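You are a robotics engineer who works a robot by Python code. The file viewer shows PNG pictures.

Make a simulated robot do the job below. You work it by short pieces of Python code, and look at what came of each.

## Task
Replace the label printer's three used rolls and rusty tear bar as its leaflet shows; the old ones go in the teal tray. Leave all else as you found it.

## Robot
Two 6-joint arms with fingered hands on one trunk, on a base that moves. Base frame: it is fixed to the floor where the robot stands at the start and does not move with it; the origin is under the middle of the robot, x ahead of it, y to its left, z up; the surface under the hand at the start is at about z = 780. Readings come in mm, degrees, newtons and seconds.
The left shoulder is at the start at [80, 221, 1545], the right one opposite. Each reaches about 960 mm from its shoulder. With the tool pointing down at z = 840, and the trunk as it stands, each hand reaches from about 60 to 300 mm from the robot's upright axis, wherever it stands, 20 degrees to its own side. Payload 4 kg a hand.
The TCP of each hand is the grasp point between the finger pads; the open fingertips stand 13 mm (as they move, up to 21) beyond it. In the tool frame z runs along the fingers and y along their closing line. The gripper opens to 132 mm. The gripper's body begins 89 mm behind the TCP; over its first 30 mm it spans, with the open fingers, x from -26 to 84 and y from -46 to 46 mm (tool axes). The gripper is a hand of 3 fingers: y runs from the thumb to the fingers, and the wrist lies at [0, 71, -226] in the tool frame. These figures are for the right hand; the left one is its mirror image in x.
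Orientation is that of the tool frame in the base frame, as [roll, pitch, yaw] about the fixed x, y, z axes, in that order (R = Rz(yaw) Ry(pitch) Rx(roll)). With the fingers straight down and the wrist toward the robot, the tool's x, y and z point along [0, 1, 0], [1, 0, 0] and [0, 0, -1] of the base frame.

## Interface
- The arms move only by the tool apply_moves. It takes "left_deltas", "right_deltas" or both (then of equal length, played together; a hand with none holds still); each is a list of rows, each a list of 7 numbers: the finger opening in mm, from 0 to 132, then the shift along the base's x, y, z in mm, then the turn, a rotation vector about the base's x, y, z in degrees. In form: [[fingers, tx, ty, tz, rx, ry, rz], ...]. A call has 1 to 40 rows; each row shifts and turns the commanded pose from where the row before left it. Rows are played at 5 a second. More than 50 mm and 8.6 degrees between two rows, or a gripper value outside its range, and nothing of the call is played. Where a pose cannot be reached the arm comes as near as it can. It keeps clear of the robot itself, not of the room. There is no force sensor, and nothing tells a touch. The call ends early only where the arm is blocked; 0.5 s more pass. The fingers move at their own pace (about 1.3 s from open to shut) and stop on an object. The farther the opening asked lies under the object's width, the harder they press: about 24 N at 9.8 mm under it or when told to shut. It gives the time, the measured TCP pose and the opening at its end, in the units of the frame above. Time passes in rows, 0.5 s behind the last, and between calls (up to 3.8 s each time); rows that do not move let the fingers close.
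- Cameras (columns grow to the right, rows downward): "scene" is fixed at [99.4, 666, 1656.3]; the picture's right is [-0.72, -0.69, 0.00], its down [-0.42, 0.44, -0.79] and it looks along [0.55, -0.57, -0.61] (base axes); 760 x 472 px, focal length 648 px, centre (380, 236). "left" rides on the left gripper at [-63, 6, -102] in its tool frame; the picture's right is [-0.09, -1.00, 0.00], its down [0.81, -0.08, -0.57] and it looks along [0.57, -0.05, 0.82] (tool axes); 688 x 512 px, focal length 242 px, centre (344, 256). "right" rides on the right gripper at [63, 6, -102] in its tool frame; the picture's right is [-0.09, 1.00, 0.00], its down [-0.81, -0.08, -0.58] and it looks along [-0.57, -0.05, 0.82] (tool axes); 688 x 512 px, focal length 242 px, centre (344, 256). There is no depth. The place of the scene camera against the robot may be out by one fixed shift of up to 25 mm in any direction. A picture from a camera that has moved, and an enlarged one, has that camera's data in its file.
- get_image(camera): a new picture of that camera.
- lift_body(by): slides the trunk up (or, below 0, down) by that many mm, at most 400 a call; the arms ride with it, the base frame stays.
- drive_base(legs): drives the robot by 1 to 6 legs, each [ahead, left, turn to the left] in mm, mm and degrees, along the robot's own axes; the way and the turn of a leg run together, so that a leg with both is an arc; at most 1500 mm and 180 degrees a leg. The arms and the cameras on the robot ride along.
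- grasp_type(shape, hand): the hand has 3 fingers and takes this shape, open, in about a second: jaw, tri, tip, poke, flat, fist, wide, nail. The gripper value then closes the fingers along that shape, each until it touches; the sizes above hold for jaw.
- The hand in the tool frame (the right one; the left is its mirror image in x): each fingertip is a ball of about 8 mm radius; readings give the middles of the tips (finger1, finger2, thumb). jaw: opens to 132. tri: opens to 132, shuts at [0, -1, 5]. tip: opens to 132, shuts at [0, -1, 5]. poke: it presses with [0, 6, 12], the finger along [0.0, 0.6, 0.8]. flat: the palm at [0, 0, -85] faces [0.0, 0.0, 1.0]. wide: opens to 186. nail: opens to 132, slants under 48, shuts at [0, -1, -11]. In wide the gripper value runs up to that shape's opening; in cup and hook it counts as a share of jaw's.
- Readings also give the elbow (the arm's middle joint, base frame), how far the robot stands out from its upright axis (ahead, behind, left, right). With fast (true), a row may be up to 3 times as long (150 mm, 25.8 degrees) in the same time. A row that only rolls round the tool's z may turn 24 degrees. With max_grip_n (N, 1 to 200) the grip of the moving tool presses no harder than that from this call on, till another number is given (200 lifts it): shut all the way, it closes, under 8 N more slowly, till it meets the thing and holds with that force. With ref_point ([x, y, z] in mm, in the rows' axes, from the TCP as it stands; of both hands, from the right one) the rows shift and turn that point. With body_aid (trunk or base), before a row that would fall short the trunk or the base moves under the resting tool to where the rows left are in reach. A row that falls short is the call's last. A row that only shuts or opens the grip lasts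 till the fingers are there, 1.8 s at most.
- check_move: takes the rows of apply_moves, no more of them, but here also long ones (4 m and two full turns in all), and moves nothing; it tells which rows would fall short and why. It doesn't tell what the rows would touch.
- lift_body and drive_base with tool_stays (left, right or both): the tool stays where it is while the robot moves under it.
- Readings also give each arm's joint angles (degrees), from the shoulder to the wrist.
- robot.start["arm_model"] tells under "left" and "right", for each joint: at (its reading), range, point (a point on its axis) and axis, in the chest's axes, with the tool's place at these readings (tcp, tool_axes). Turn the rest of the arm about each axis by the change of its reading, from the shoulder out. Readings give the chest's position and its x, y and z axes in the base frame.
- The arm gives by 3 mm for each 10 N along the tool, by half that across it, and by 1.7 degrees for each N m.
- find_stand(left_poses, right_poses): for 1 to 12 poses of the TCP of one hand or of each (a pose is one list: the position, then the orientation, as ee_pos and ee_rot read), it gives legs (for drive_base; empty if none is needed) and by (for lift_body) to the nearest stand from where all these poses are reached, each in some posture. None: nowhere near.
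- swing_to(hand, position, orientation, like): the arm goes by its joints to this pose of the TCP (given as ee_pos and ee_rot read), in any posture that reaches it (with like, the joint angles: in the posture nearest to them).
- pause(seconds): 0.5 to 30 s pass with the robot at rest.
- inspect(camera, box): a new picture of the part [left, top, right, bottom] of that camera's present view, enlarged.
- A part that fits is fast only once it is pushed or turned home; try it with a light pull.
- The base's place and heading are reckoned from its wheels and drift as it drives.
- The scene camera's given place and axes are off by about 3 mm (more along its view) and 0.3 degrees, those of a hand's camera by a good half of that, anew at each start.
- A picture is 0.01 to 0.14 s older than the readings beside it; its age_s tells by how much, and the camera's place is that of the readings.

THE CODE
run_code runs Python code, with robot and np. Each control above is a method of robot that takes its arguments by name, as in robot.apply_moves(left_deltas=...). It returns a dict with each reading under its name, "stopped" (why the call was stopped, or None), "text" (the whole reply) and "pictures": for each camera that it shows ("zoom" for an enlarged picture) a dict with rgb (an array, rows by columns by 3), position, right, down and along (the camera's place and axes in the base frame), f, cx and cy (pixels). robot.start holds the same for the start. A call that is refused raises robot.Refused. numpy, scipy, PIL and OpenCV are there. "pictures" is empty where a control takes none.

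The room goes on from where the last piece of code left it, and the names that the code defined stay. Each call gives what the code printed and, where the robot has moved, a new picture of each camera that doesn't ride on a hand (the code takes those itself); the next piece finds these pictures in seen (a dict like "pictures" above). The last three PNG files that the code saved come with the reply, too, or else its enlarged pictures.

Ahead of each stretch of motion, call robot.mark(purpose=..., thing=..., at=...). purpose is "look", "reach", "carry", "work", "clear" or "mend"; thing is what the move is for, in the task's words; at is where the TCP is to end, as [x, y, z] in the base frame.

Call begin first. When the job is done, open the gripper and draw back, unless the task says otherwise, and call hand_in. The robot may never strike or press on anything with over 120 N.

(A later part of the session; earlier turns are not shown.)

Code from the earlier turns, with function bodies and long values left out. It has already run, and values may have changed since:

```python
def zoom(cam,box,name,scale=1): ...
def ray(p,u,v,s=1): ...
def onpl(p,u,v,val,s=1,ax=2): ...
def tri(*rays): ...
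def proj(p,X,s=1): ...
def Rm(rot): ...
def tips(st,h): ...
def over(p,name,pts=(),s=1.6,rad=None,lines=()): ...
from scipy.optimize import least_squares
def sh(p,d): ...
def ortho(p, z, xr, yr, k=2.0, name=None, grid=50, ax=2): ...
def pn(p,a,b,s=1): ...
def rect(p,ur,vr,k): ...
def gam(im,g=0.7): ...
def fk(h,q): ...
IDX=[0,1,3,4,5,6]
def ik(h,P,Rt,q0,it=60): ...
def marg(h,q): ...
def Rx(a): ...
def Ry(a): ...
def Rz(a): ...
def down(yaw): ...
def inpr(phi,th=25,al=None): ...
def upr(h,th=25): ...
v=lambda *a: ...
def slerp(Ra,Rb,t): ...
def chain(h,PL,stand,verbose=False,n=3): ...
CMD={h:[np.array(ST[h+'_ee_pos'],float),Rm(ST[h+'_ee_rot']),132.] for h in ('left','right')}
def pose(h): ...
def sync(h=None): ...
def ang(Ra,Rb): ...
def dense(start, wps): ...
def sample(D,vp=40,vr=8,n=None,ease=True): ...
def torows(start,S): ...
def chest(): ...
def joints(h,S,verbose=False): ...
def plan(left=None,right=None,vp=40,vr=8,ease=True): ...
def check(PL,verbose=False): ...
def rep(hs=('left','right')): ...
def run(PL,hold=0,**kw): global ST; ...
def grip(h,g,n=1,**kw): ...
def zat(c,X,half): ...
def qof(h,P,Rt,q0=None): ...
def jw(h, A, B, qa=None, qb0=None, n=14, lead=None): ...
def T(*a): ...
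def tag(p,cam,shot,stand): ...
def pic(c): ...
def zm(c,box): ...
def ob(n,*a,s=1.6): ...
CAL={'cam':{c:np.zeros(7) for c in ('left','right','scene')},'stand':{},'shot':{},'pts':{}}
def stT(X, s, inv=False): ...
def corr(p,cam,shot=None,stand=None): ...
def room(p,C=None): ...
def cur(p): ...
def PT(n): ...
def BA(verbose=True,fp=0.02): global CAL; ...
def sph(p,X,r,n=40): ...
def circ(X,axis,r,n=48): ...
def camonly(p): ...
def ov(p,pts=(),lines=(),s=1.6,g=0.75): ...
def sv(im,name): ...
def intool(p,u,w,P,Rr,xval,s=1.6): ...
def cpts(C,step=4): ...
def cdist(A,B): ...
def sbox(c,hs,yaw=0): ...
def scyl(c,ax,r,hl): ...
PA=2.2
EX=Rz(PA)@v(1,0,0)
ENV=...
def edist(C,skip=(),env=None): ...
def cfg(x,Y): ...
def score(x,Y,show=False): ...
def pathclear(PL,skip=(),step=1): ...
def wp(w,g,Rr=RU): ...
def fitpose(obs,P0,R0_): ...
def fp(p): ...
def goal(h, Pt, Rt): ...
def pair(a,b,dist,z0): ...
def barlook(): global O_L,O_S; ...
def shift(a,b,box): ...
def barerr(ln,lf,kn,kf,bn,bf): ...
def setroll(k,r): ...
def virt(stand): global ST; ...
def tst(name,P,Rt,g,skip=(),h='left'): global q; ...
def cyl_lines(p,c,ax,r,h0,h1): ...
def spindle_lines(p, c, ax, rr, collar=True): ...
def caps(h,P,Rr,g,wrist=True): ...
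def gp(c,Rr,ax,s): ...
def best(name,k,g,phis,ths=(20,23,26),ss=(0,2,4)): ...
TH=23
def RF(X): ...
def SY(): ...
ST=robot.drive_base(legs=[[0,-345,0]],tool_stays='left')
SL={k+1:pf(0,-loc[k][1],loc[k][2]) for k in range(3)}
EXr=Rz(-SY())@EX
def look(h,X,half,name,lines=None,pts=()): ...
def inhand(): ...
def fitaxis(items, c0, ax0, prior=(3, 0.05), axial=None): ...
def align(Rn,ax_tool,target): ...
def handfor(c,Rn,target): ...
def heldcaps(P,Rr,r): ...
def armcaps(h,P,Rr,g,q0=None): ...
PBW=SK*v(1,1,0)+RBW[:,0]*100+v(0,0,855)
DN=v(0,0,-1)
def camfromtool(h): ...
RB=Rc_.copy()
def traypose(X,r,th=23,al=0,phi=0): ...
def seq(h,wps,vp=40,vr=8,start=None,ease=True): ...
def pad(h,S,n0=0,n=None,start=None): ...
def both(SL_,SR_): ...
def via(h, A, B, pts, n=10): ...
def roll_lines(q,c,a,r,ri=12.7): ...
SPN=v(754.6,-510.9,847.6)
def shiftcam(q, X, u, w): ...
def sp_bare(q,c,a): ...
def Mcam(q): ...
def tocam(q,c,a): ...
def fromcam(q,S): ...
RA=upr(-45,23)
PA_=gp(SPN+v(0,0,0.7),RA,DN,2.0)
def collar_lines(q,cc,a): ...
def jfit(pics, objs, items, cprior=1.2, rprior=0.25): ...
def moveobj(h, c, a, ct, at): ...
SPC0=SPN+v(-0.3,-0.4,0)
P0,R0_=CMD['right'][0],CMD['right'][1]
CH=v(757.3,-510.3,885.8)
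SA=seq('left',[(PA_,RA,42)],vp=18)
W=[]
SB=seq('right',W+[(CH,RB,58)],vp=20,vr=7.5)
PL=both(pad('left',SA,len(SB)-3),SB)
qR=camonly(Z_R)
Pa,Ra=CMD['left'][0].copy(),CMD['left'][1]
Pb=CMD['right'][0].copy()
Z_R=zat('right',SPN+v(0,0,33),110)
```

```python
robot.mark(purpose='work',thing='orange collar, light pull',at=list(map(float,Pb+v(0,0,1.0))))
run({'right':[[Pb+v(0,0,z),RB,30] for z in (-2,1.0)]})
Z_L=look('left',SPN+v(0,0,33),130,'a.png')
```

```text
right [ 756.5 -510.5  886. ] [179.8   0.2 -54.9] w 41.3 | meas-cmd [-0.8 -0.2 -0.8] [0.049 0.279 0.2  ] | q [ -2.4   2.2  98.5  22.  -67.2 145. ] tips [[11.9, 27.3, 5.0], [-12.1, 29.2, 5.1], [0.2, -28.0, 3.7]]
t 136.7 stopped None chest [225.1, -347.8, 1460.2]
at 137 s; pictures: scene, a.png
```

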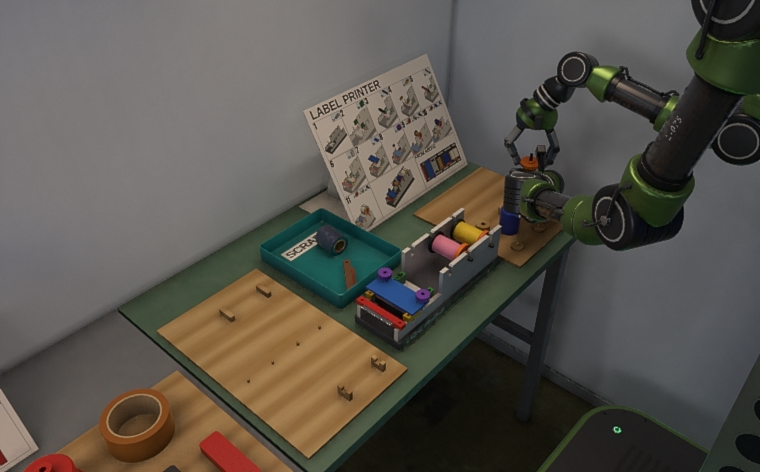

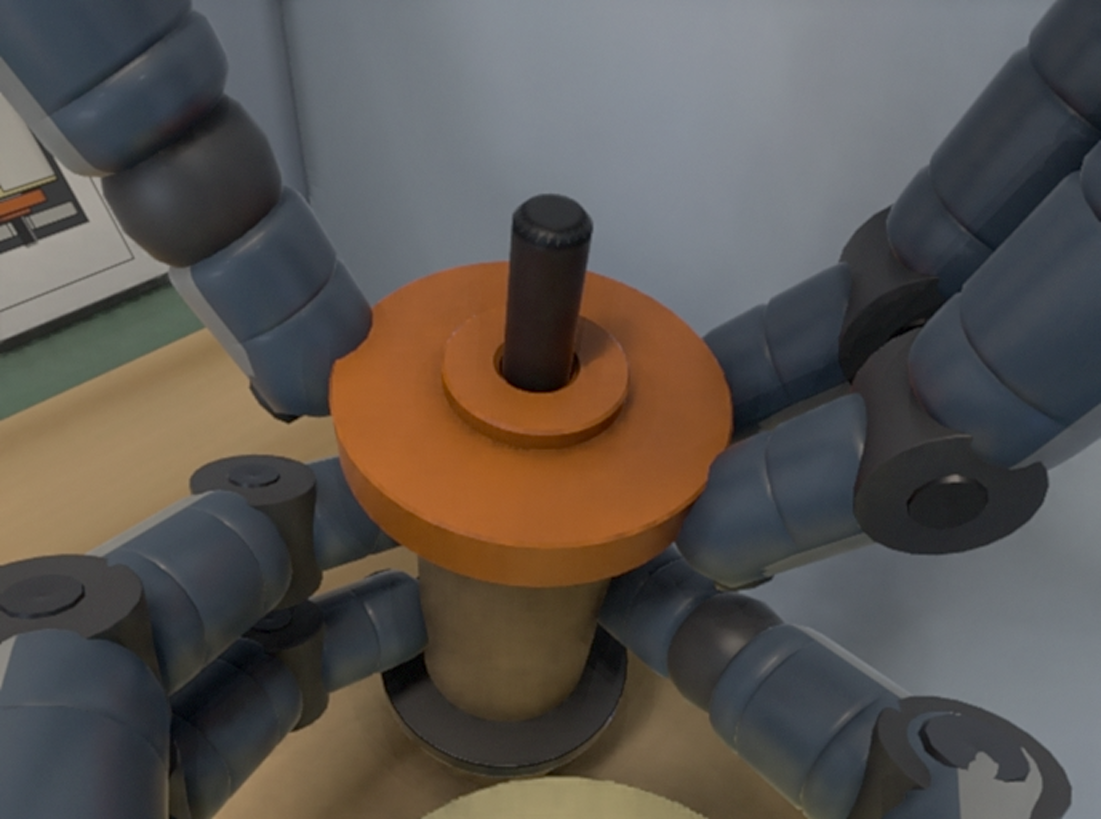

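```python
Pb=CMD['right'][0].copy();Pa,Ra=CMD['left'][0].copy(),CMD['left'][1]
SB=[[Pb,RB,60]]+seq('right',[(Pb+RB[:,0]*10+v(0,0,5),RB,62,6),(Pb+RB[:,0]*50+v(0,0,3),RB,62,20),(PBW,RB,62)],vp=28,start=[Pb,RB,60])
SA=seq('left',[(Pa+v(0,0,34),Ra,20)],vp=12)
ENV.pop('collar');ENV.pop('stub');ENV.pop('spindle')
P,Rr=pose('left');SP=(Rr.T@(SPC0-P),Rr.T@DN);HELD=[(15.3,True)];print(SP)
PL=both(pad('left',SA,len(SB)-2),SB);check(PL);pathclear({h:S[2:] for h,S in PL.items()},skip=('sock3',))
robot.mark(purpose='clear',thing='orange collar',at=list(map(float,PBW)))
run({h:S[:len(SB)-2] for h,S in PL.items()})
robot.mark(purpose='carry',thing='spindle with the new core',at=list(map(float,SA[-1][0])))
run({h:S[len(SB)-2:] for h,S in PL.items()})
c,a=inhand()
V_L=look('left',c-a*10,125,'a.png',lambda q:spindle_lines(q,c,a,15.3))
V_R=look('right',c+a*18,110,'b.png',lambda q:spindle_lines(q,c,a,15.3))
V_S=look('scene',c,35,'c.png',lambda q:spindle_lines(q,c,a,15.3))
```

```text
(array([-0.392, -2.326,  4.989]), array([ 0.92 , -0.001,  0.392]))
left 10 rows; min margin 57.3 end [-27.605   6.374  69.022  78.479 -57.409   8.857]
right 10 rows; min margin 26.9 end [  8.234  11.811  81.003  29.024 -64.5   130.965]
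every row is in reach
left fingertips at the last pose, as now bent (base frame): [[772.0, -500.0, 890.0], [766.0, -494.0, 868.0], [739.0, -525.0, 880.0]]
right fingertips at the last pose, as now bent (base frame): [[796.0, -619.0, 851.0], [781.0, -600.0, 851.0], [834.0, -577.0, 853.0]]
{'left': (1.1, 'rboard', 'stub', 0), 'right': (43.5, 'roomwall', 'wrist', 4), 'arms': (np.float64(11.5), 'held', 'fb_dist', 0)}
left [ 752.  -508.2  847.7] [179.9  66.7 134.7] w 26.9 | meas-cmd [-0.322  0.422  0.032] [ 0.24   0.184 -0.208] | q [-27.7   8.2  60.9  82.2 -56.4   1.5] tips [[-12.2, 19.8, 4.8], [12.4, 20.0, 4.6], [0.1, -21.1, 2.9]]
right [ 801.6 -576.9  869.1] [179.9   0.2 -54.8] w 61.2 | meas-cmd [ 0.626 -0.936 -0.075] [0.106 0.197 0.3  ] | q [  6.5   9.3  87.2  27.8 -67.  134.3] tips [[11.6, 37.5, 4.8], [-12.4, 38.4, 6.8], [-0.2, -39.4, 3.8]]
t 139.1 stopped None chest [225.6, -348.2, 1460.2]
left [ 753.1 -506.9  879.3] [179.9  66.7 134.7] w 27.0 | meas-cmd [ 0.778  1.722 -2.368] [ 0.24   0.184 -0.208] | q [-27.7   5.6  70.4  77.8 -57.6   9.5] tips [[-12.2, 19.6, 5.0], [12.0, 18.7, 4.2], [0.1, -21.3, 3.5]]
right [ 812.6 -592.9  854.3] [179.9   0.1 -54.9] w 61.2 | meas-cmd [ 1.271  0.009 -0.7  ] [0.025 0.139 0.2  ] | q [  8.4  11.3  82.1  29.2 -65.2 131. ] tips [[11.6, 37.5, 4.8], [-12.4, 38.4, 6.8], [-0.2, -39.4, 3.8]]
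t 140.4 stopped None chest [226.3, -348.5, 1460.2]
at 140 s; pictures: scene, a.png, b.png, c.png
```

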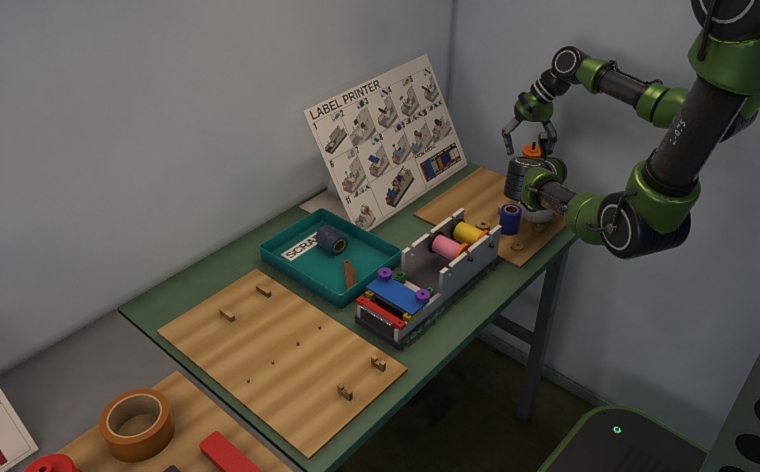

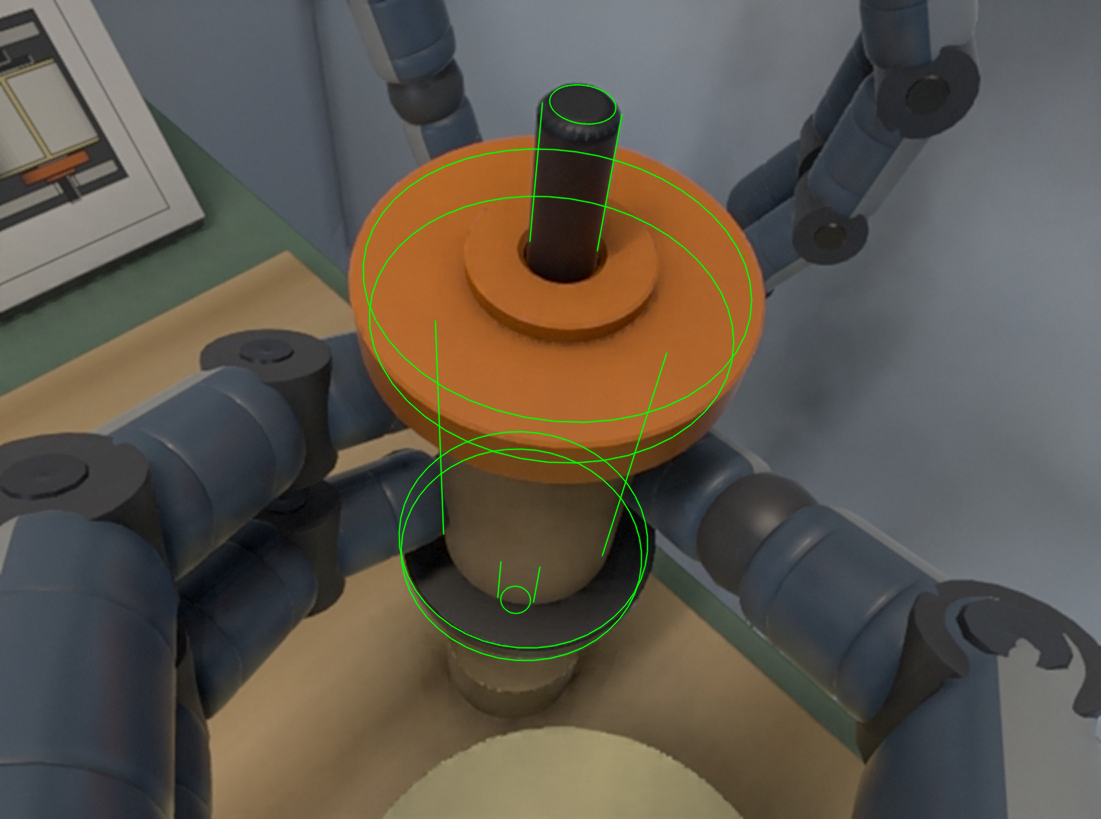

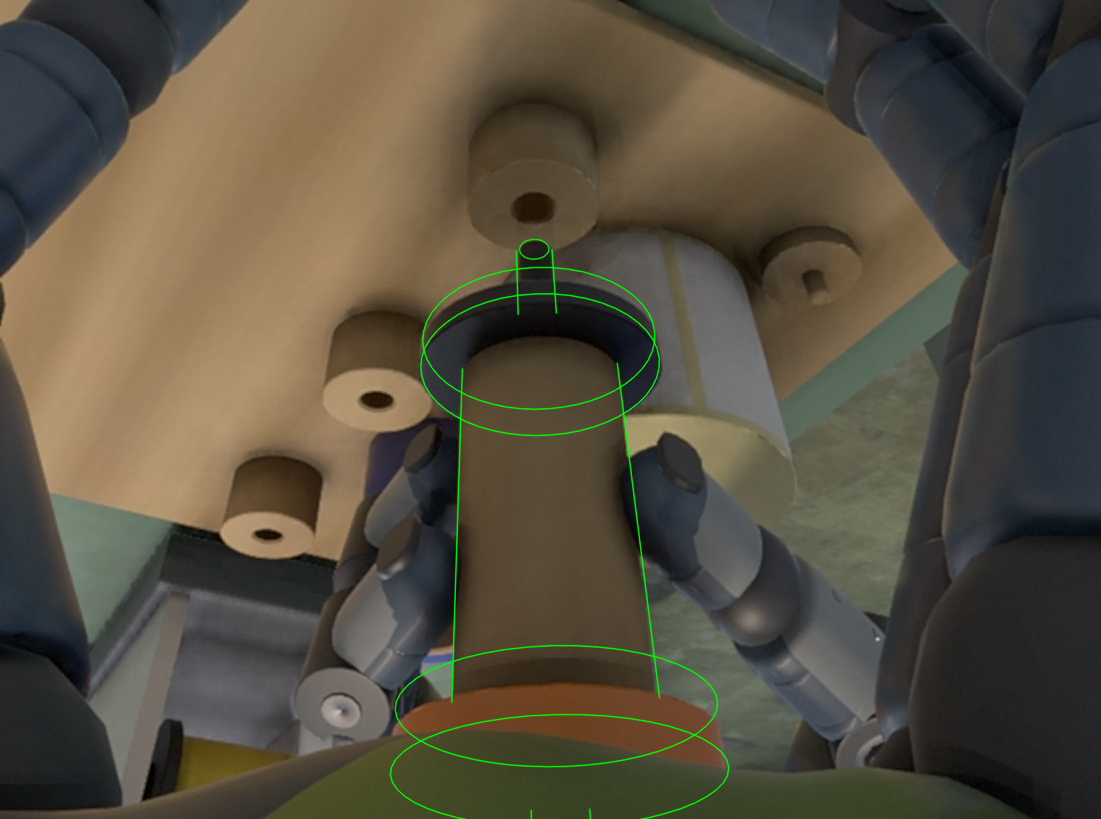

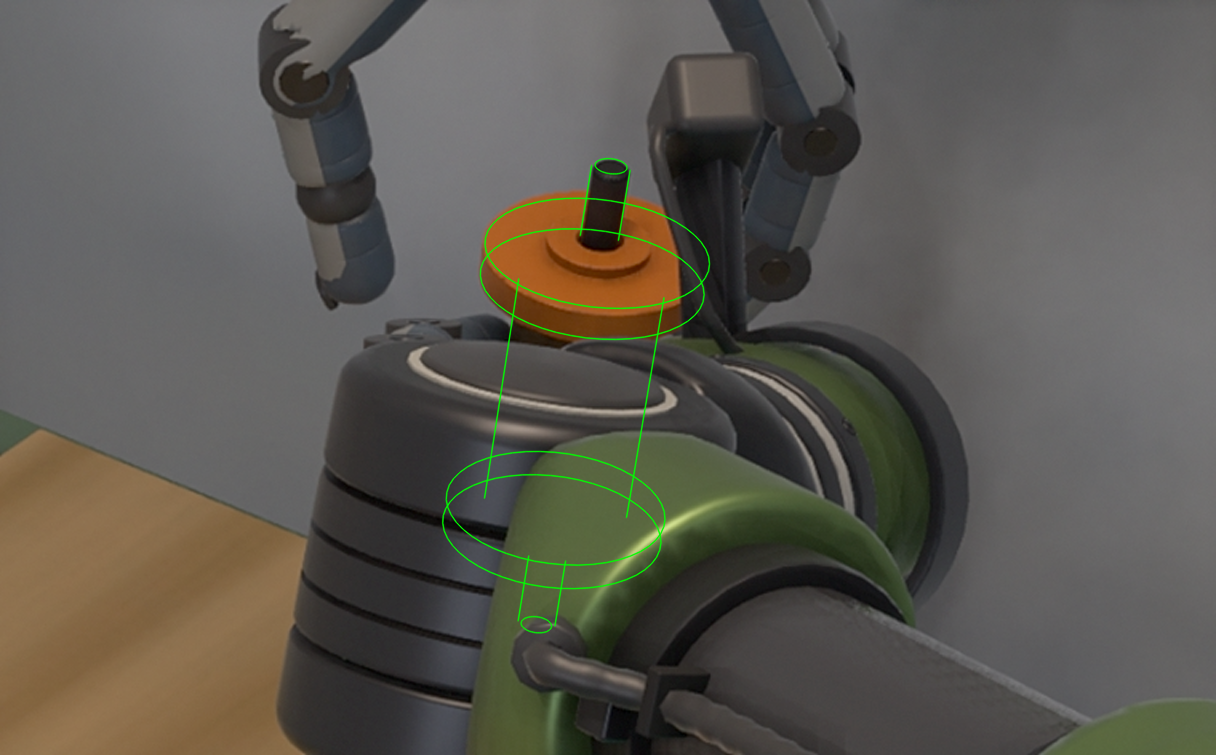

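```python
pics={'L':camonly(V_L),'R':camonly(V_R),'S':cur(V_S)}
it=[('L',0,580,103,'pt',-57.3,0),('L',0,348,285,'circ',-36,24),('L',0,765,305,'circ',-36,24),('L',0,565,447,'circ',-36,24),('L',0,545,136,'circ',-36.5,23.6),('L',0,560,484,'circ',-29.4,24),('L',0,527,648,'circ',27,23.9),('L',0,655,545,'circ',27,23.9),('L',0,404,565,'circ',27,23.9),
('R',0,535,241,'circ',57,3.4),('R',0,538,281,'circ',33,23.9),('R',0,421,368,'circ',27,23.9),('R',0,659,368,'circ',27,23.9),('R',0,555,684,'circ',-29.4,24),('R',0,393,735,'circ',-29.4,24),('R',0,722,735,'circ',-29.4,24),
('S',0,610,165,'pt',-57.3,0),('S',0,600,314,'circ',-36,24),('S',0,481,255,'circ',-36,24)]
O,Q=jfit(pics,[(c,a,3,3,0.06)],it);c,a=O[0];print(c,a)
SPC=tocam(Q['L'],c,a)
def spindle_lines(p,c,ax,rr,collar=True):
    Ls=[circ(c+ax*27,ax,23.9),circ(c+ax*33,ax,23.9),circ(c+ax*57.3,ax,3.0),circ(c-ax*57.3,ax,3.0)]+cyl_lines(p,c,ax,4,-57,-40)+cyl_lines(p,c,ax,4,40,57)
    if collar: Ls+=[circ(c-ax*29.4,ax,24),circ(c-ax*36,ax,24),circ(c-ax*39.5,ax,11)]
    if rr: Ls+=cyl_lines(p,c,ax,rr,-28,27)
    return Ls
sv(ov(Q['L'],[],spindle_lines(Q['L'],c,a,15.3)),'a.png');sv(ov(Q['R'],[],spindle_lines(Q['R'],c,a,15.3)),'b.png')
# mean mount of the corrected left camera in the tool frame, from several resting poses
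P,Rr=pose('left');qL=camonly(V_L);print(Rr.T@(qL['position']-P),Rr.T@(Q['L']['position']-P));print('SP by reading',Rr.T@(c-P),Rr.T@a)
print(SL,EX,EXr)
```

```text
res [ 1.  0.  0.  1. -1.  0.  3. -0. -0. -0.  2. -2. -2. -4.  1.  1.  1. -1.  1.  0.  1.] cam shifts [ 0.3  0.1 -1.  -0.  -0.2  0.6 -0.9 -0.5 -0.5]
[ 753.586 -510.482  879.934] [ 0.028 -0.046 -0.999]
[ -64.913    3.075 -104.94 ] [ -64.094    3.362 -104.419]
SP by reading [-1.725 -2.178  2.398] [ 0.897 -0.013  0.443]
{1: array([704.372, -82.504, 864.676]), 2: array([ 706.663, -142.133,  864.938]), 3: array([ 709.484, -215.556,  855.078])} [0.999 0.038 0.   ] [1.    0.029 0.   ]
at 140 s; pictures: a.png, b.png
```

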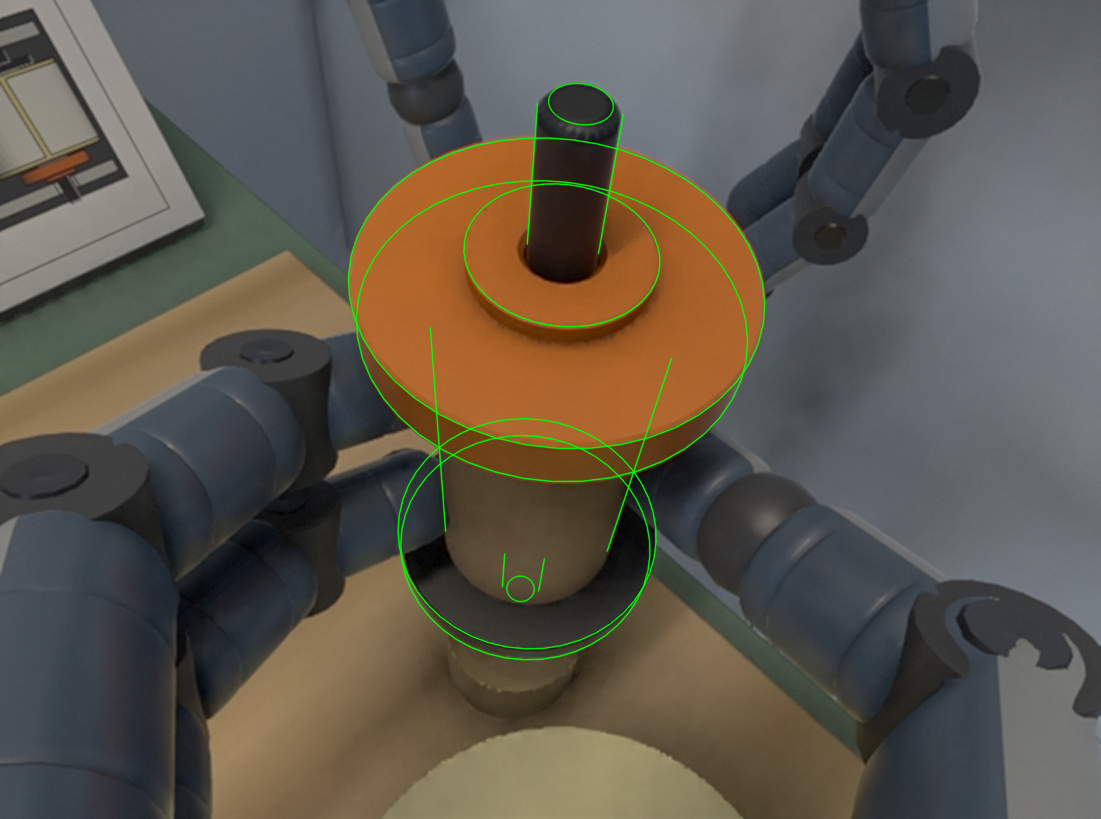

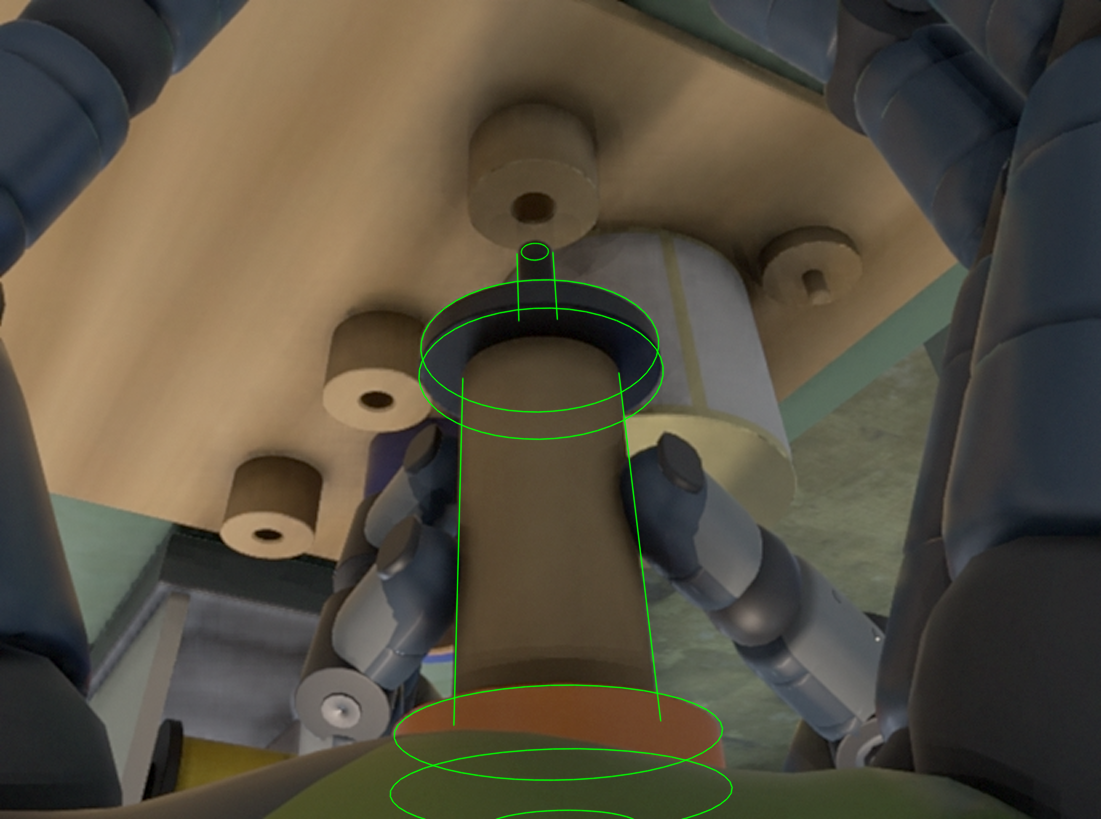

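```python
MNT={'left':v(-63.7,5.0,-103.7)}
def setSP(q,c,a):
    global SP,SPC
    SPC=tocam(q,c,a);Mt=pose('left')[1].T@Mcam(q);SP=(MNT['left']+Mt@SPC[0],Mt@SPC[1]);print('SP',SP)
setSP(Q['L'],c,a)
S1=RF(SL[1]);print(S1)
for phi in (18,22,26,30,34):
    Pt,Rt=handfor(S1,inpr(phi,TH,PA-SY()),EXr);o=[]
    for HELD in ([(15.3,False)],[(20,False)]):
        Cs,q,m=armcaps('left',Pt,Rt,20,np.array([0,0,0,70,0,-60,-90.]));o.append(edist([c_ for c_ in Cs if c_[0]!='held'])[:2])
    print(phi,q[IDX].round(0),round(m,1),o)
HELD=[(15.3,True)]
```

```text
SP (array([-1.327, -0.544,  3.111]), array([ 0.897, -0.013,  0.443]))
[707.395 -86.108 864.676]
18 [  7. -11. 107. -22. -73. -80.] 40.0 [[(4.6, 'col2', 'fb_dip'), (5.2, 'roll2', 'fb_dip')], [(3.3, 'col2', 'fb_dip'), (4.0, 'roll2', 'fb_dip')]]
22 [  9. -11. 107. -17. -73. -83.] 40.3 [[(5.9, 'col2', 'fb_dip'), (7.5, 'roll2', 'fb_dip')], [(4.8, 'col2', 'fb_dip'), (6.1, 'roll2', 'fb_dist')]]
26 [ 12. -11. 106. -12. -72. -85.] 40.9 [[(7.6, 'col2', 'fb_dip'), (9.8, 'roll2', 'fb_dip')], [(6.8, 'col2', 'fb_dip'), (7.4, 'roll2', 'fb_dist')]]
30 [ 15. -10. 105.  -7. -72. -88.] 41.7 [[(9.5, 'col2', 'fb_dip'), (10.8, 'knobN', 'th_pip')], [(8.4, 'roll2', 'fb_dist'), (9.0, 'col2', 'fb_dip')]]
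34 [ 17. -10. 104.  -3. -73. -90.] 42.3 [[(8.9, 'knobN', 'th_pip'), (11.1, 'plate', 'th_pip')], [(6.8, 'knobN', 'th_pip'), (9.5, 'roll2', 'fb_dist')]]
at 140 s; pictures: none, as the robot has not moved
```

```python
Pt,Rt=handfor(S1,inpr(28,TH,PA-SY()),EXr)
Ph=Pt+v(0,0,896.5-S1[2]+2)
P0,R0_=CMD['left'][0],CMD['left'][1]
up=P0+v(0,6,50)
W=via('left',(up,R0_,20),(Ph+v(0,-4,28),Rt,20),[(745,-400,985),(720,-220,985)],n=12)
S=seq('left',[(up,R0_,20,15)]+W+[(Ph,Rt,20)],vp=42,vr=8.4)
PL={'left':S};check(PL);pathclear(PL);pathclear({'left':S[2:-3]})
for s in S: print(s[0].round(0),end=' ')
```

```text
left 21 rows; min margin 28.5 end [ 13.43  -10.279 111.199  -9.67  -77.906 -87.422]
every row is in reach
left fingertips at the last pose, as now bent (base frame): [[698.0, -106.0, 901.0], [720.0, -100.0, 911.0], [708.0, -66.0, 888.0]]
{'left': (5.0, 'wallN', 'held', 20), 'arms': (np.float64(46.8), 'held', 'ball', 1)}
{'left': (32.4, 'col2', 'held', 15), 'arms': (np.float64(61.5), 'held', 'ball', 0)}
[ 752. -506.  902.] [ 752. -495.  936.] [ 751. -476.  948.] [ 750. -457.  959.] [ 748. -438.  969.] [ 747. -417.  978.] [ 744. -396.  986.] [ 742. -374.  992.] [ 739. -350.  995.] [ 735. -326.  998.] [ 732. -301.  998.] [ 728. -276.  995.] [ 724. -251.  992.] [ 721. -225.  986.] [ 718. -200.  978.] [ 715. -175.  969.] [ 712. -149.  959.] [ 710. -124.  947.] [708. -99. 935.] [707. -87. 914.] [707. -85. 902.]
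at 140 s; pictures: scene
```

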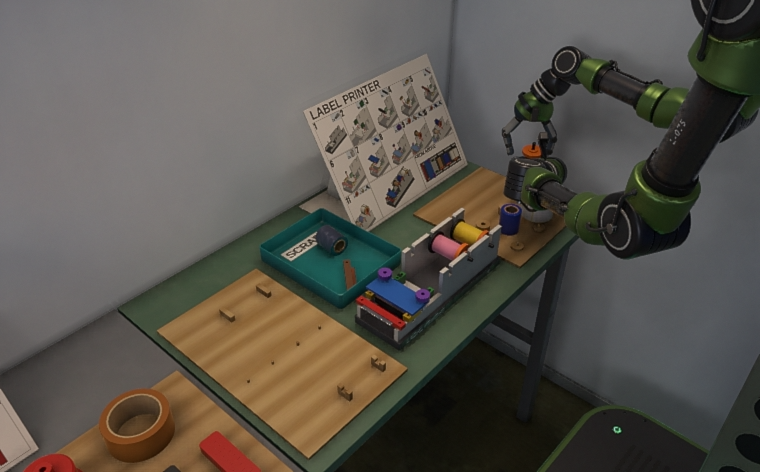

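```python
robot.mark(purpose='carry',thing='spindle with the new core to slot 1',at=list(map(float,Ph)))
run(PL)
EY=np.cross(v(0,0,1),EXr)
def slot_lines(S,w=4.6):
    out=[]
    for x in (-49,-41,41,49):
        b=S+EXr*x;top=v(0,0,881.5-S[2])
        out.append([b+EY*20+top,b+EY*w+top,b+EY*w+v(0,0,-4),b-EY*w+v(0,0,-4),b-EY*w+top,b-EY*20+top])
    return out
V_L=zat('left',S1+v(-25,0,25),135);qL=camonly(V_L);c,a=fromcam(qL,SPC);print(c-S1,a,EXr)
sv(ov(qL,[],spindle_lines(qL,c,a,15.3)+slot_lines(S1)),'a.png')
V_S=look('scene',S1+v(0,0,20),32,'b.png',lambda q:spindle_lines(q,c,a,15.3)+slot_lines(S1))
V_R=look('right',S1+v(0,0,20),45,'c.png')
```

```text
left [705.1 -85.3 898.3] [149.3 -23.4  13.8] w 27.4 | meas-cmd [-2.068 -0.292 -3.436] [ 0.036 -0.035 -0.267] | q [ 13.7 -11.3 111.8  -9.4 -77.1 -87.8] tips [[-11.8, 19.5, 4.2], [12.0, 18.7, 4.2], [0.1, -21.3, 3.5]]
t 145.0 stopped None chest [225.4, -345.1, 1459.6]
[-3.997  1.22  30.343] [1.    0.027 0.   ] [1.    0.029 0.   ]
at 145 s; pictures: scene, a.png, b.png, c.png
```

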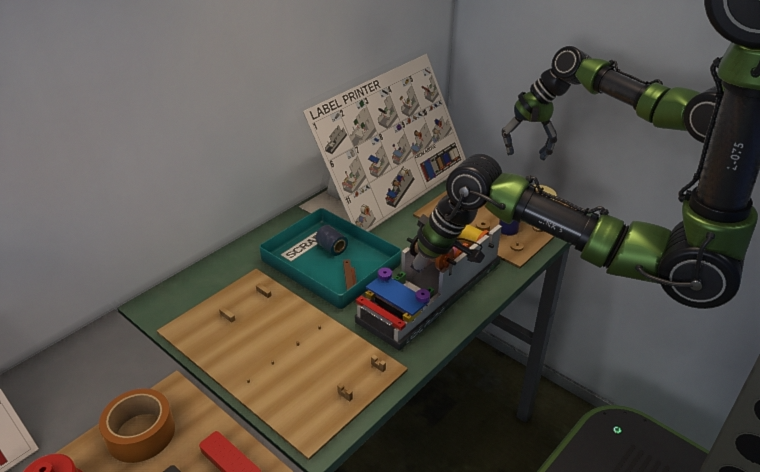

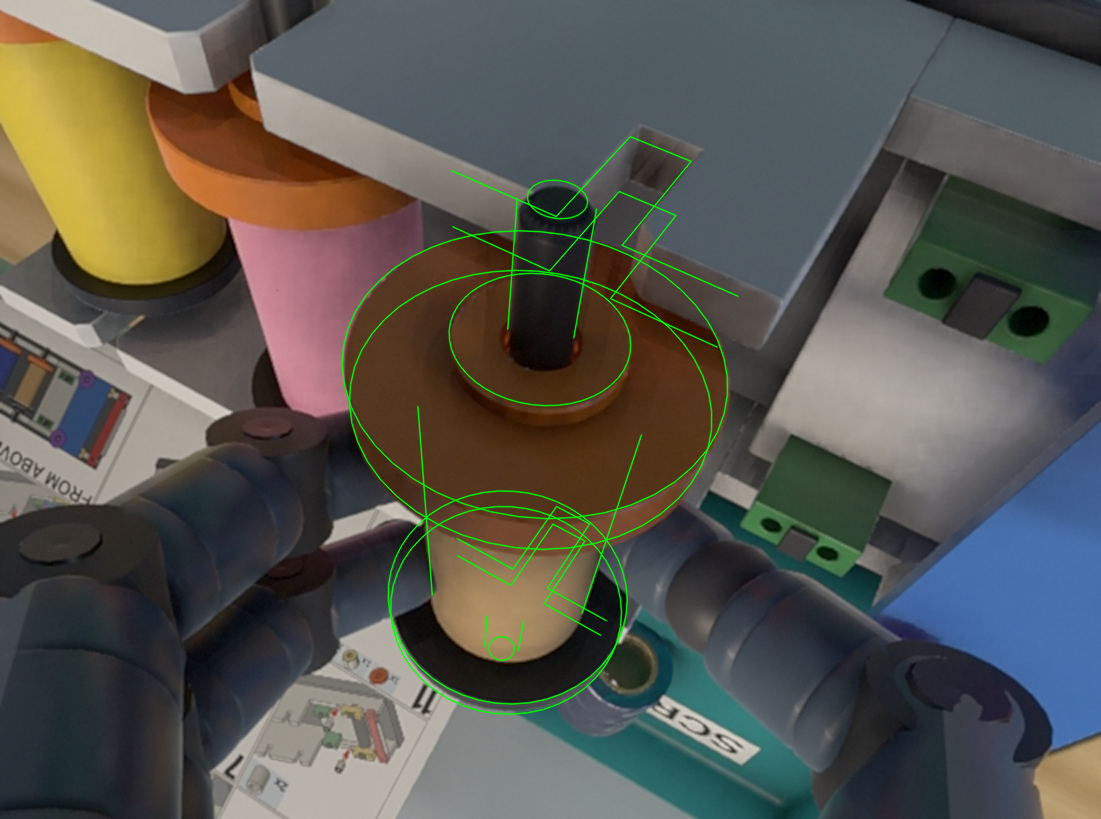

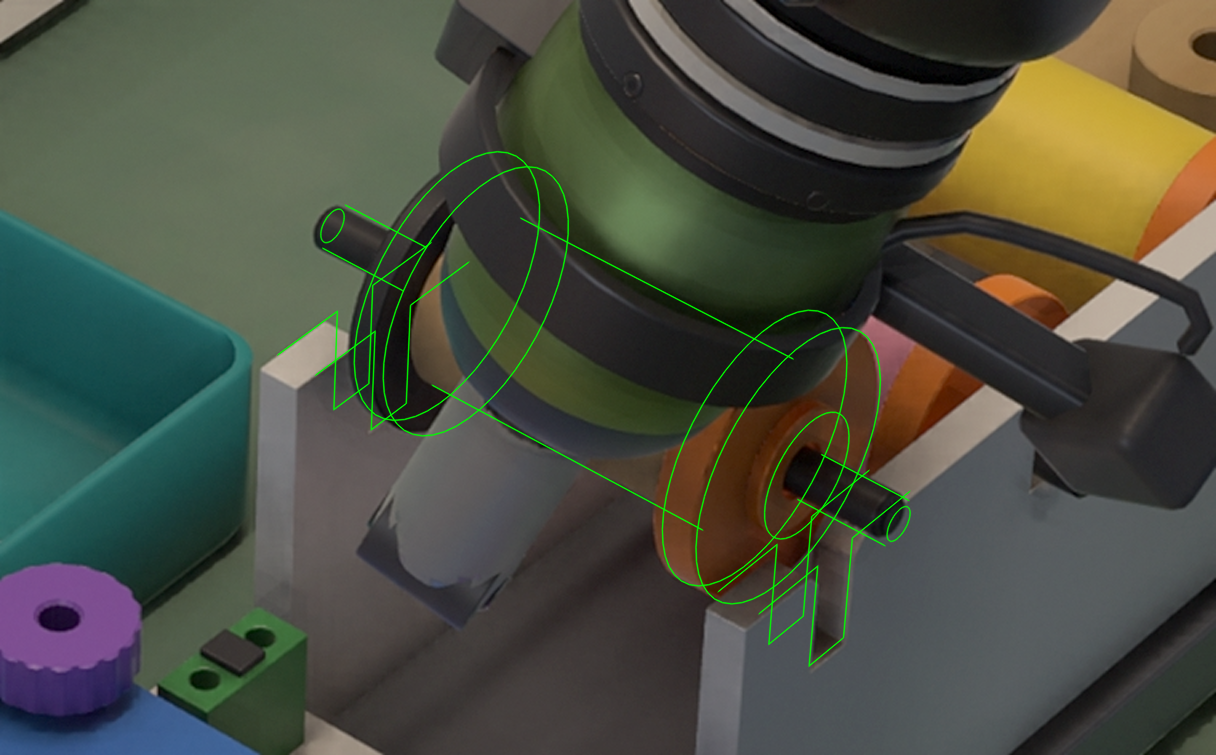

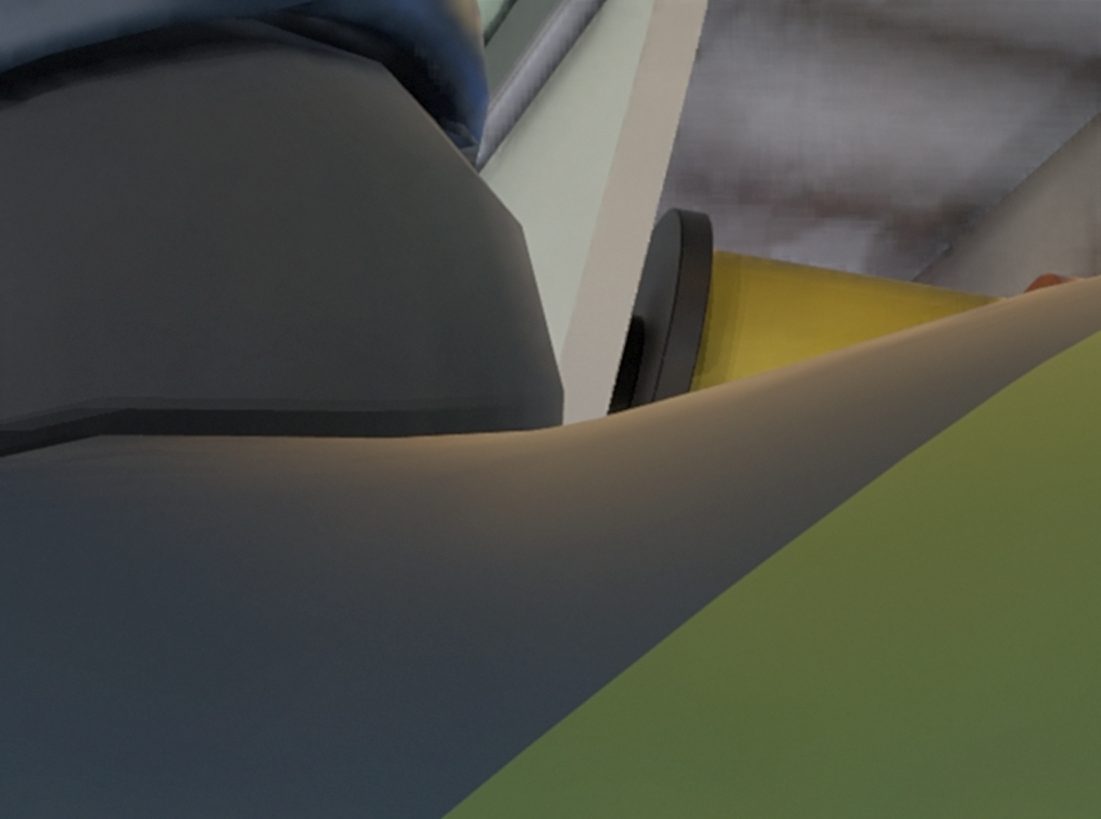

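```python
sv(ov(V_L,g=0.55),'a.png');sv(ov(V_S,g=0.55),'b.png')
```

```text
at 145 s; pictures: a.png, b.png
```

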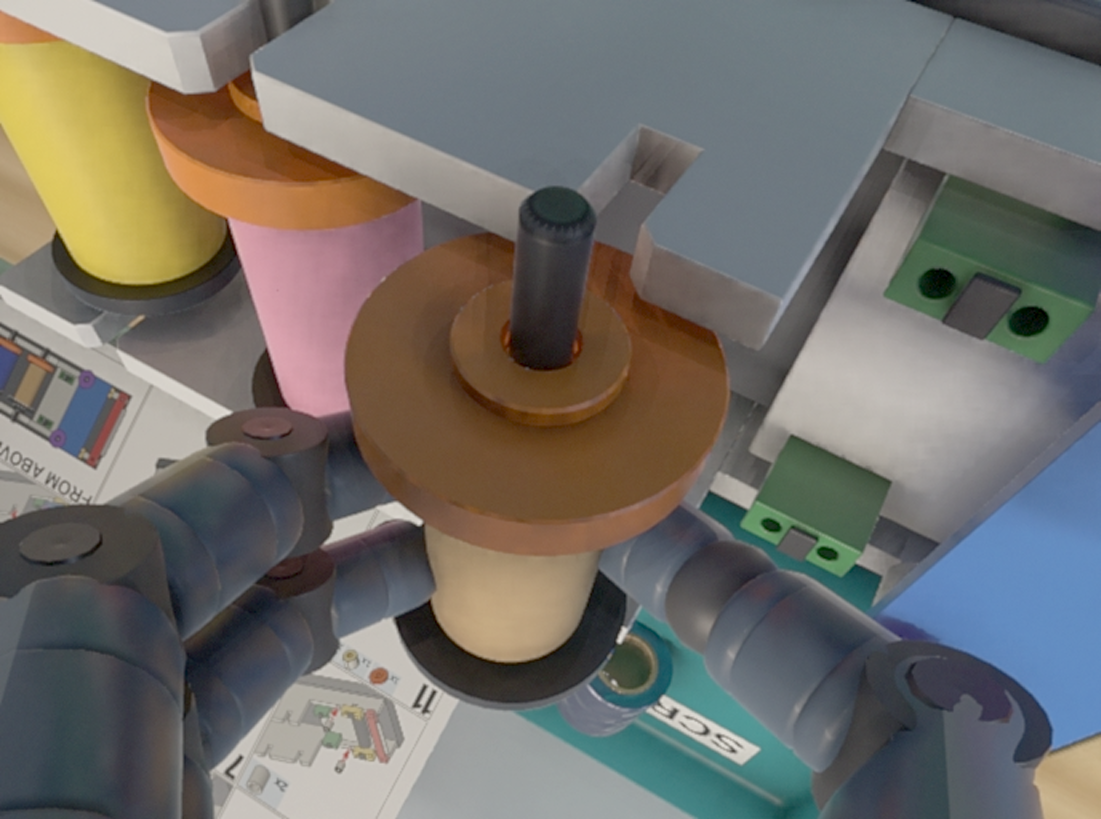

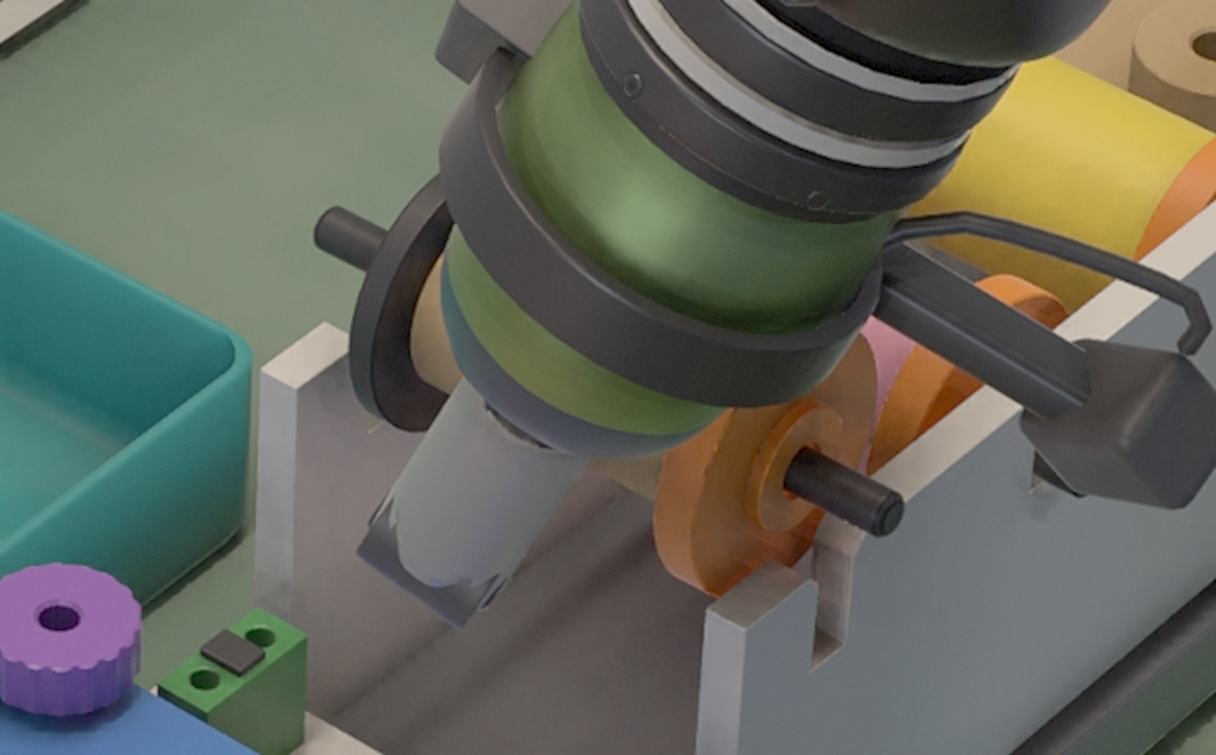

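```python
PP=dict(g=[41,0.5],t=[8,0.4],yF=[24,3],w=[4.6,0.5],zt=[881.5,0.5],zb=[860.7,0.7],ch=[2.5,1],y2=[-59.7,0.7],y3=[-133.2,0.7],zb3=[851.1,0.7],yaw=[0,0.25])
def pfit(pics,lms,c0,a0,items,cprior=1.5,sp=(3,3,0.04),keep=False):
    names=list(pics);keys=list(PP);a0=np.array(a0)/np.linalg.norm(a0);e1=np.cross(a0,[0,0,1.]);e1/=np.linalg.norm(e1);e2=np.cross(a0,e1);O=RF(SL[1])*v(1,1,0)
    def un(x):
        D={k:PP[k][0]+PP[k][1]*x[5+i] for i,k in enumerate(keys)};Mp=Rz(D['yaw'])@np.array([EXr,EY,[0,0,1]]).T
        a=a0+x[3]*e1*0.02+x[4]*e2*0.02;Q={}
        for j,n in enumerate(names):
            q=dict(pics[n]);o=5+len(keys)+3*j;q['position']=q['position']+x[o:o+3];Q[n]=q
        return c0+x[0]*e1+x[1]*e2+x[2]*a0,a/np.linalg.norm(a),D,Mp,Q
    def f(x):
        c,a,D,Mp,Q=un(x);r=[]
        for n,u,w_,ex in lms: r+=list((proj(Q[n],O+Mp@np.array(eval(ex,{},D),float),1.6)-(u,w_))/2)
        for n,u,w_,kind,h,rad in items:
            p=Q[n]
            if kind=='pt': r+=list((proj(p,c+a*h,1.6)-(u,w_))/2)
            elif kind=='circ':
                Z=proj(p,np.array(circ(c+a*h,a,rad,181)),1.6);d=np.linalg.norm(Z-(u,w_),axis=1);i=min(max(d.argmin(),1),179)
                t=Z[i+1]-Z[i-1];t/=np.linalg.norm(t);r.append(np.array([t[1],-t[0]])@(np.array((u,w_))-Z[i])/2)
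            else:
                o,d=ray(p,u,w_,1.6);nn=np.cross(d,a);nn/=np.linalg.norm(nn);r.append((abs((o-c)@nn)-rad)*p['f']*1.6/np.linalg.norm(c+a*h-o)/2)
        return np.r_[r,x[:2]/sp[0],x[2]/sp[1],x[3:5]*0.02/sp[2],x[5:5+len(keys)],x[5+len(keys):]/np.repeat([cprior*(2 if n=='S' else 1) for n in names],3)]
    s=least_squares(f,np.zeros(5+len(keys)+3*len(names)),loss='soft_l1');c,a,D,Mp,Q=un(s.x)
    print('res',(s.fun[:-len(s.x)]*2).round(0),'\ncams',s.x[5+len(keys):].round(1),{k:round(float(x),2) for k,x in D.items()})
    cp=Mp.T@(c-O);ap=Mp.T@a;print('spindle in printer frame',cp.round(2),'axis',ap,'near stub',(cp-ap*45).round(2),'far stub',(cp+ap*45).round(2))
    return c,a,D,Mp,Q,O
lms=[('L',639,125,'-g-t,-w,zb'),('L',702,150,'-g-t,w,zb'),('L',780,299,'-g-t,yF,zt'),('L',760,349,'-g,yF,zt'),('L',653,247,'-g-t,w+ch,zt'),('L',645,224,'-g-t,w,zt-ch'),('L',641,299,'-g,w+ch,zt'),
('L',254,68,'-g-t,y2+w+ch,zt'),('L',265,130,'-g,y2+w+ch,zt'),('L',251,55,'-g-t,y2+w,zt-ch'),('L',165,33,'-g-t,y2-w-ch,zt'),('L',185,93,'-g,y2-w-ch,zt'),('L',202,31,'-g-t,y2-w,zt-ch'),
('S',706,609,'-g,yF,zt'),('S',744,629,'-g-t,yF,zt'),('S',261,369,'g+t,yF,zt'),('S',297,388,'g,yF,zt'),('S',326,322,'g+t,w+ch,zt'),('S',811,669,'-g-t,w,zb'),('S',843,642,'-g-t,-w,zb'),('S',806,579,'-g-t,w+ch,zt'),('S',769,560,'-g,w+ch,zt'),('S',372,432,'g,w,zb')]
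it=[('L',559,205,'pt',-57.3,0),('L',344,365,'circ',-36,24),('L',729,385,'circ',-36,24),('L',545,522,'circ',-36,24),('L',545,557,'circ',-29.4,24),('L',480,235,'circ',-36.5,23.6),('L',450,342,'circ',-39.3,11),('L',631,350,'circ',-39.3,11),('L',545,411,'circ',-39.3,11),('L',510,703,'circ',27,23.9),('L',394,615,'circ',27,23.9),('L',626,600,'circ',27,23.9),
('S',889,515,'pt',-57.3,0),('S',314,233,'circ',56.5,3.7),('S',380,226,'sil',45,4),('S',350,265,'sil',45,4),('S',850,468,'sil',-47,4),('S',830,514,'sil',-47,4),('S',653,515,'circ',-29.4,24),('S',349,350,'circ',33,23.9)]
pics={'L':camonly(V_L),'S':cur(V_S)}
c,a,D,Mp,Q,O=pfit(pics,lms,*fromcam(pics['L'],SPC),it)
```

```text
res [ 1.  0. -1.  0.  2.  1. -2.  1.  2. -2. -2. -2. -0. -1. -0.  3.  2. -1. -0. -1.  2.  0.  0. -1. -3.  0. -1. -1.  0.  0.  1. -0.  1.  0. -1.  0. -1.  1.  1.
 -1.  1. -0. -2. -2. -3.  0. -1.  1.  0.  1. -2.  4.  0.  0. -0. -1.  0. -1. -2.  1.  2.  1. -0. -0. -0. -1.  1. -2.] 
cams [ 1.7 -1.   0.1  0.5 -0.5  0.2] {'g': 41.37, 't': 7.7, 'yF': 23.85, 'w': 4.57, 'zt': 881.53, 'zb': 860.61, 'ch': 3.03, 'y2': -60.02, 'y3': -133.2, 'zb3': 851.1, 'yaw': -0.0}
spindle in printer frame [ -1.83   0.57 894.83] axis [ 1.    -0.005 -0.01 ] near stub [-46.83   0.79 895.28] far stub [ 43.17   0.35 894.38]
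at 145 s; pictures: none, as the robot has not moved
```

```python
for k in ('g','t','yF','w','zt','zb','ch','y2'): PP[k]=[D[k],0.25]
setSP(Q['L'],c,a)
Pc,Rc_=moveobj('left',c,a,O+Mp@v(0.2,-0.1,893.8),Mp[:,0]);print(Pc-CMD['left'][0])
S=[[Pc,Rc_,20],[Pc+v(0,0,-3),Rc_,20],[Pc+v(0,0,-6.5),Rc_,20]]
robot.mark(purpose='carry',thing='spindle with the new core into slot 1',at=list(map(float,S[-1][0])))
run({'left':S})
V_L=zat('left',S1+v(-25,0,20),135);qL=camonly(V_L);c,a=fromcam(qL,SPC);print(c-S1,a,EXr)
sv(ov(qL,[],[circ(c-a*57.3,a,3),circ(c-a*39.3,a,11)],g=0.55),'a.png')
V_S=zat('scene',S1+v(0,0,20),32);sv(ov(V_S,g=0.55),'b.png')
```

```text
SP (array([-0.919, -0.902,  3.394]), array([ 0.892, -0.018,  0.451]))
[ 2.012 -0.612 -1.031]
left [708.  -84.5 893.6] [149.5 -23.7  14.3] w 27.4 | meas-cmd [-1.181  1.12  -0.605] [0.269 0.292 0.033] | q [ 13.3 -11.1 110.7 -10.1 -76.  -86.7] tips [[-11.8, 19.5, 4.2], [12.0, 18.7, 4.2], [0.1, -21.3, 3.5]]
t 146.0 stopped None chest [225.4, -345.1, 1459.6]
[ 0.159  0.552 25.307] [ 0.999  0.032 -0.004] [1.    0.029 0.   ]
at 146 s; pictures: scene, a.png, b.png
```

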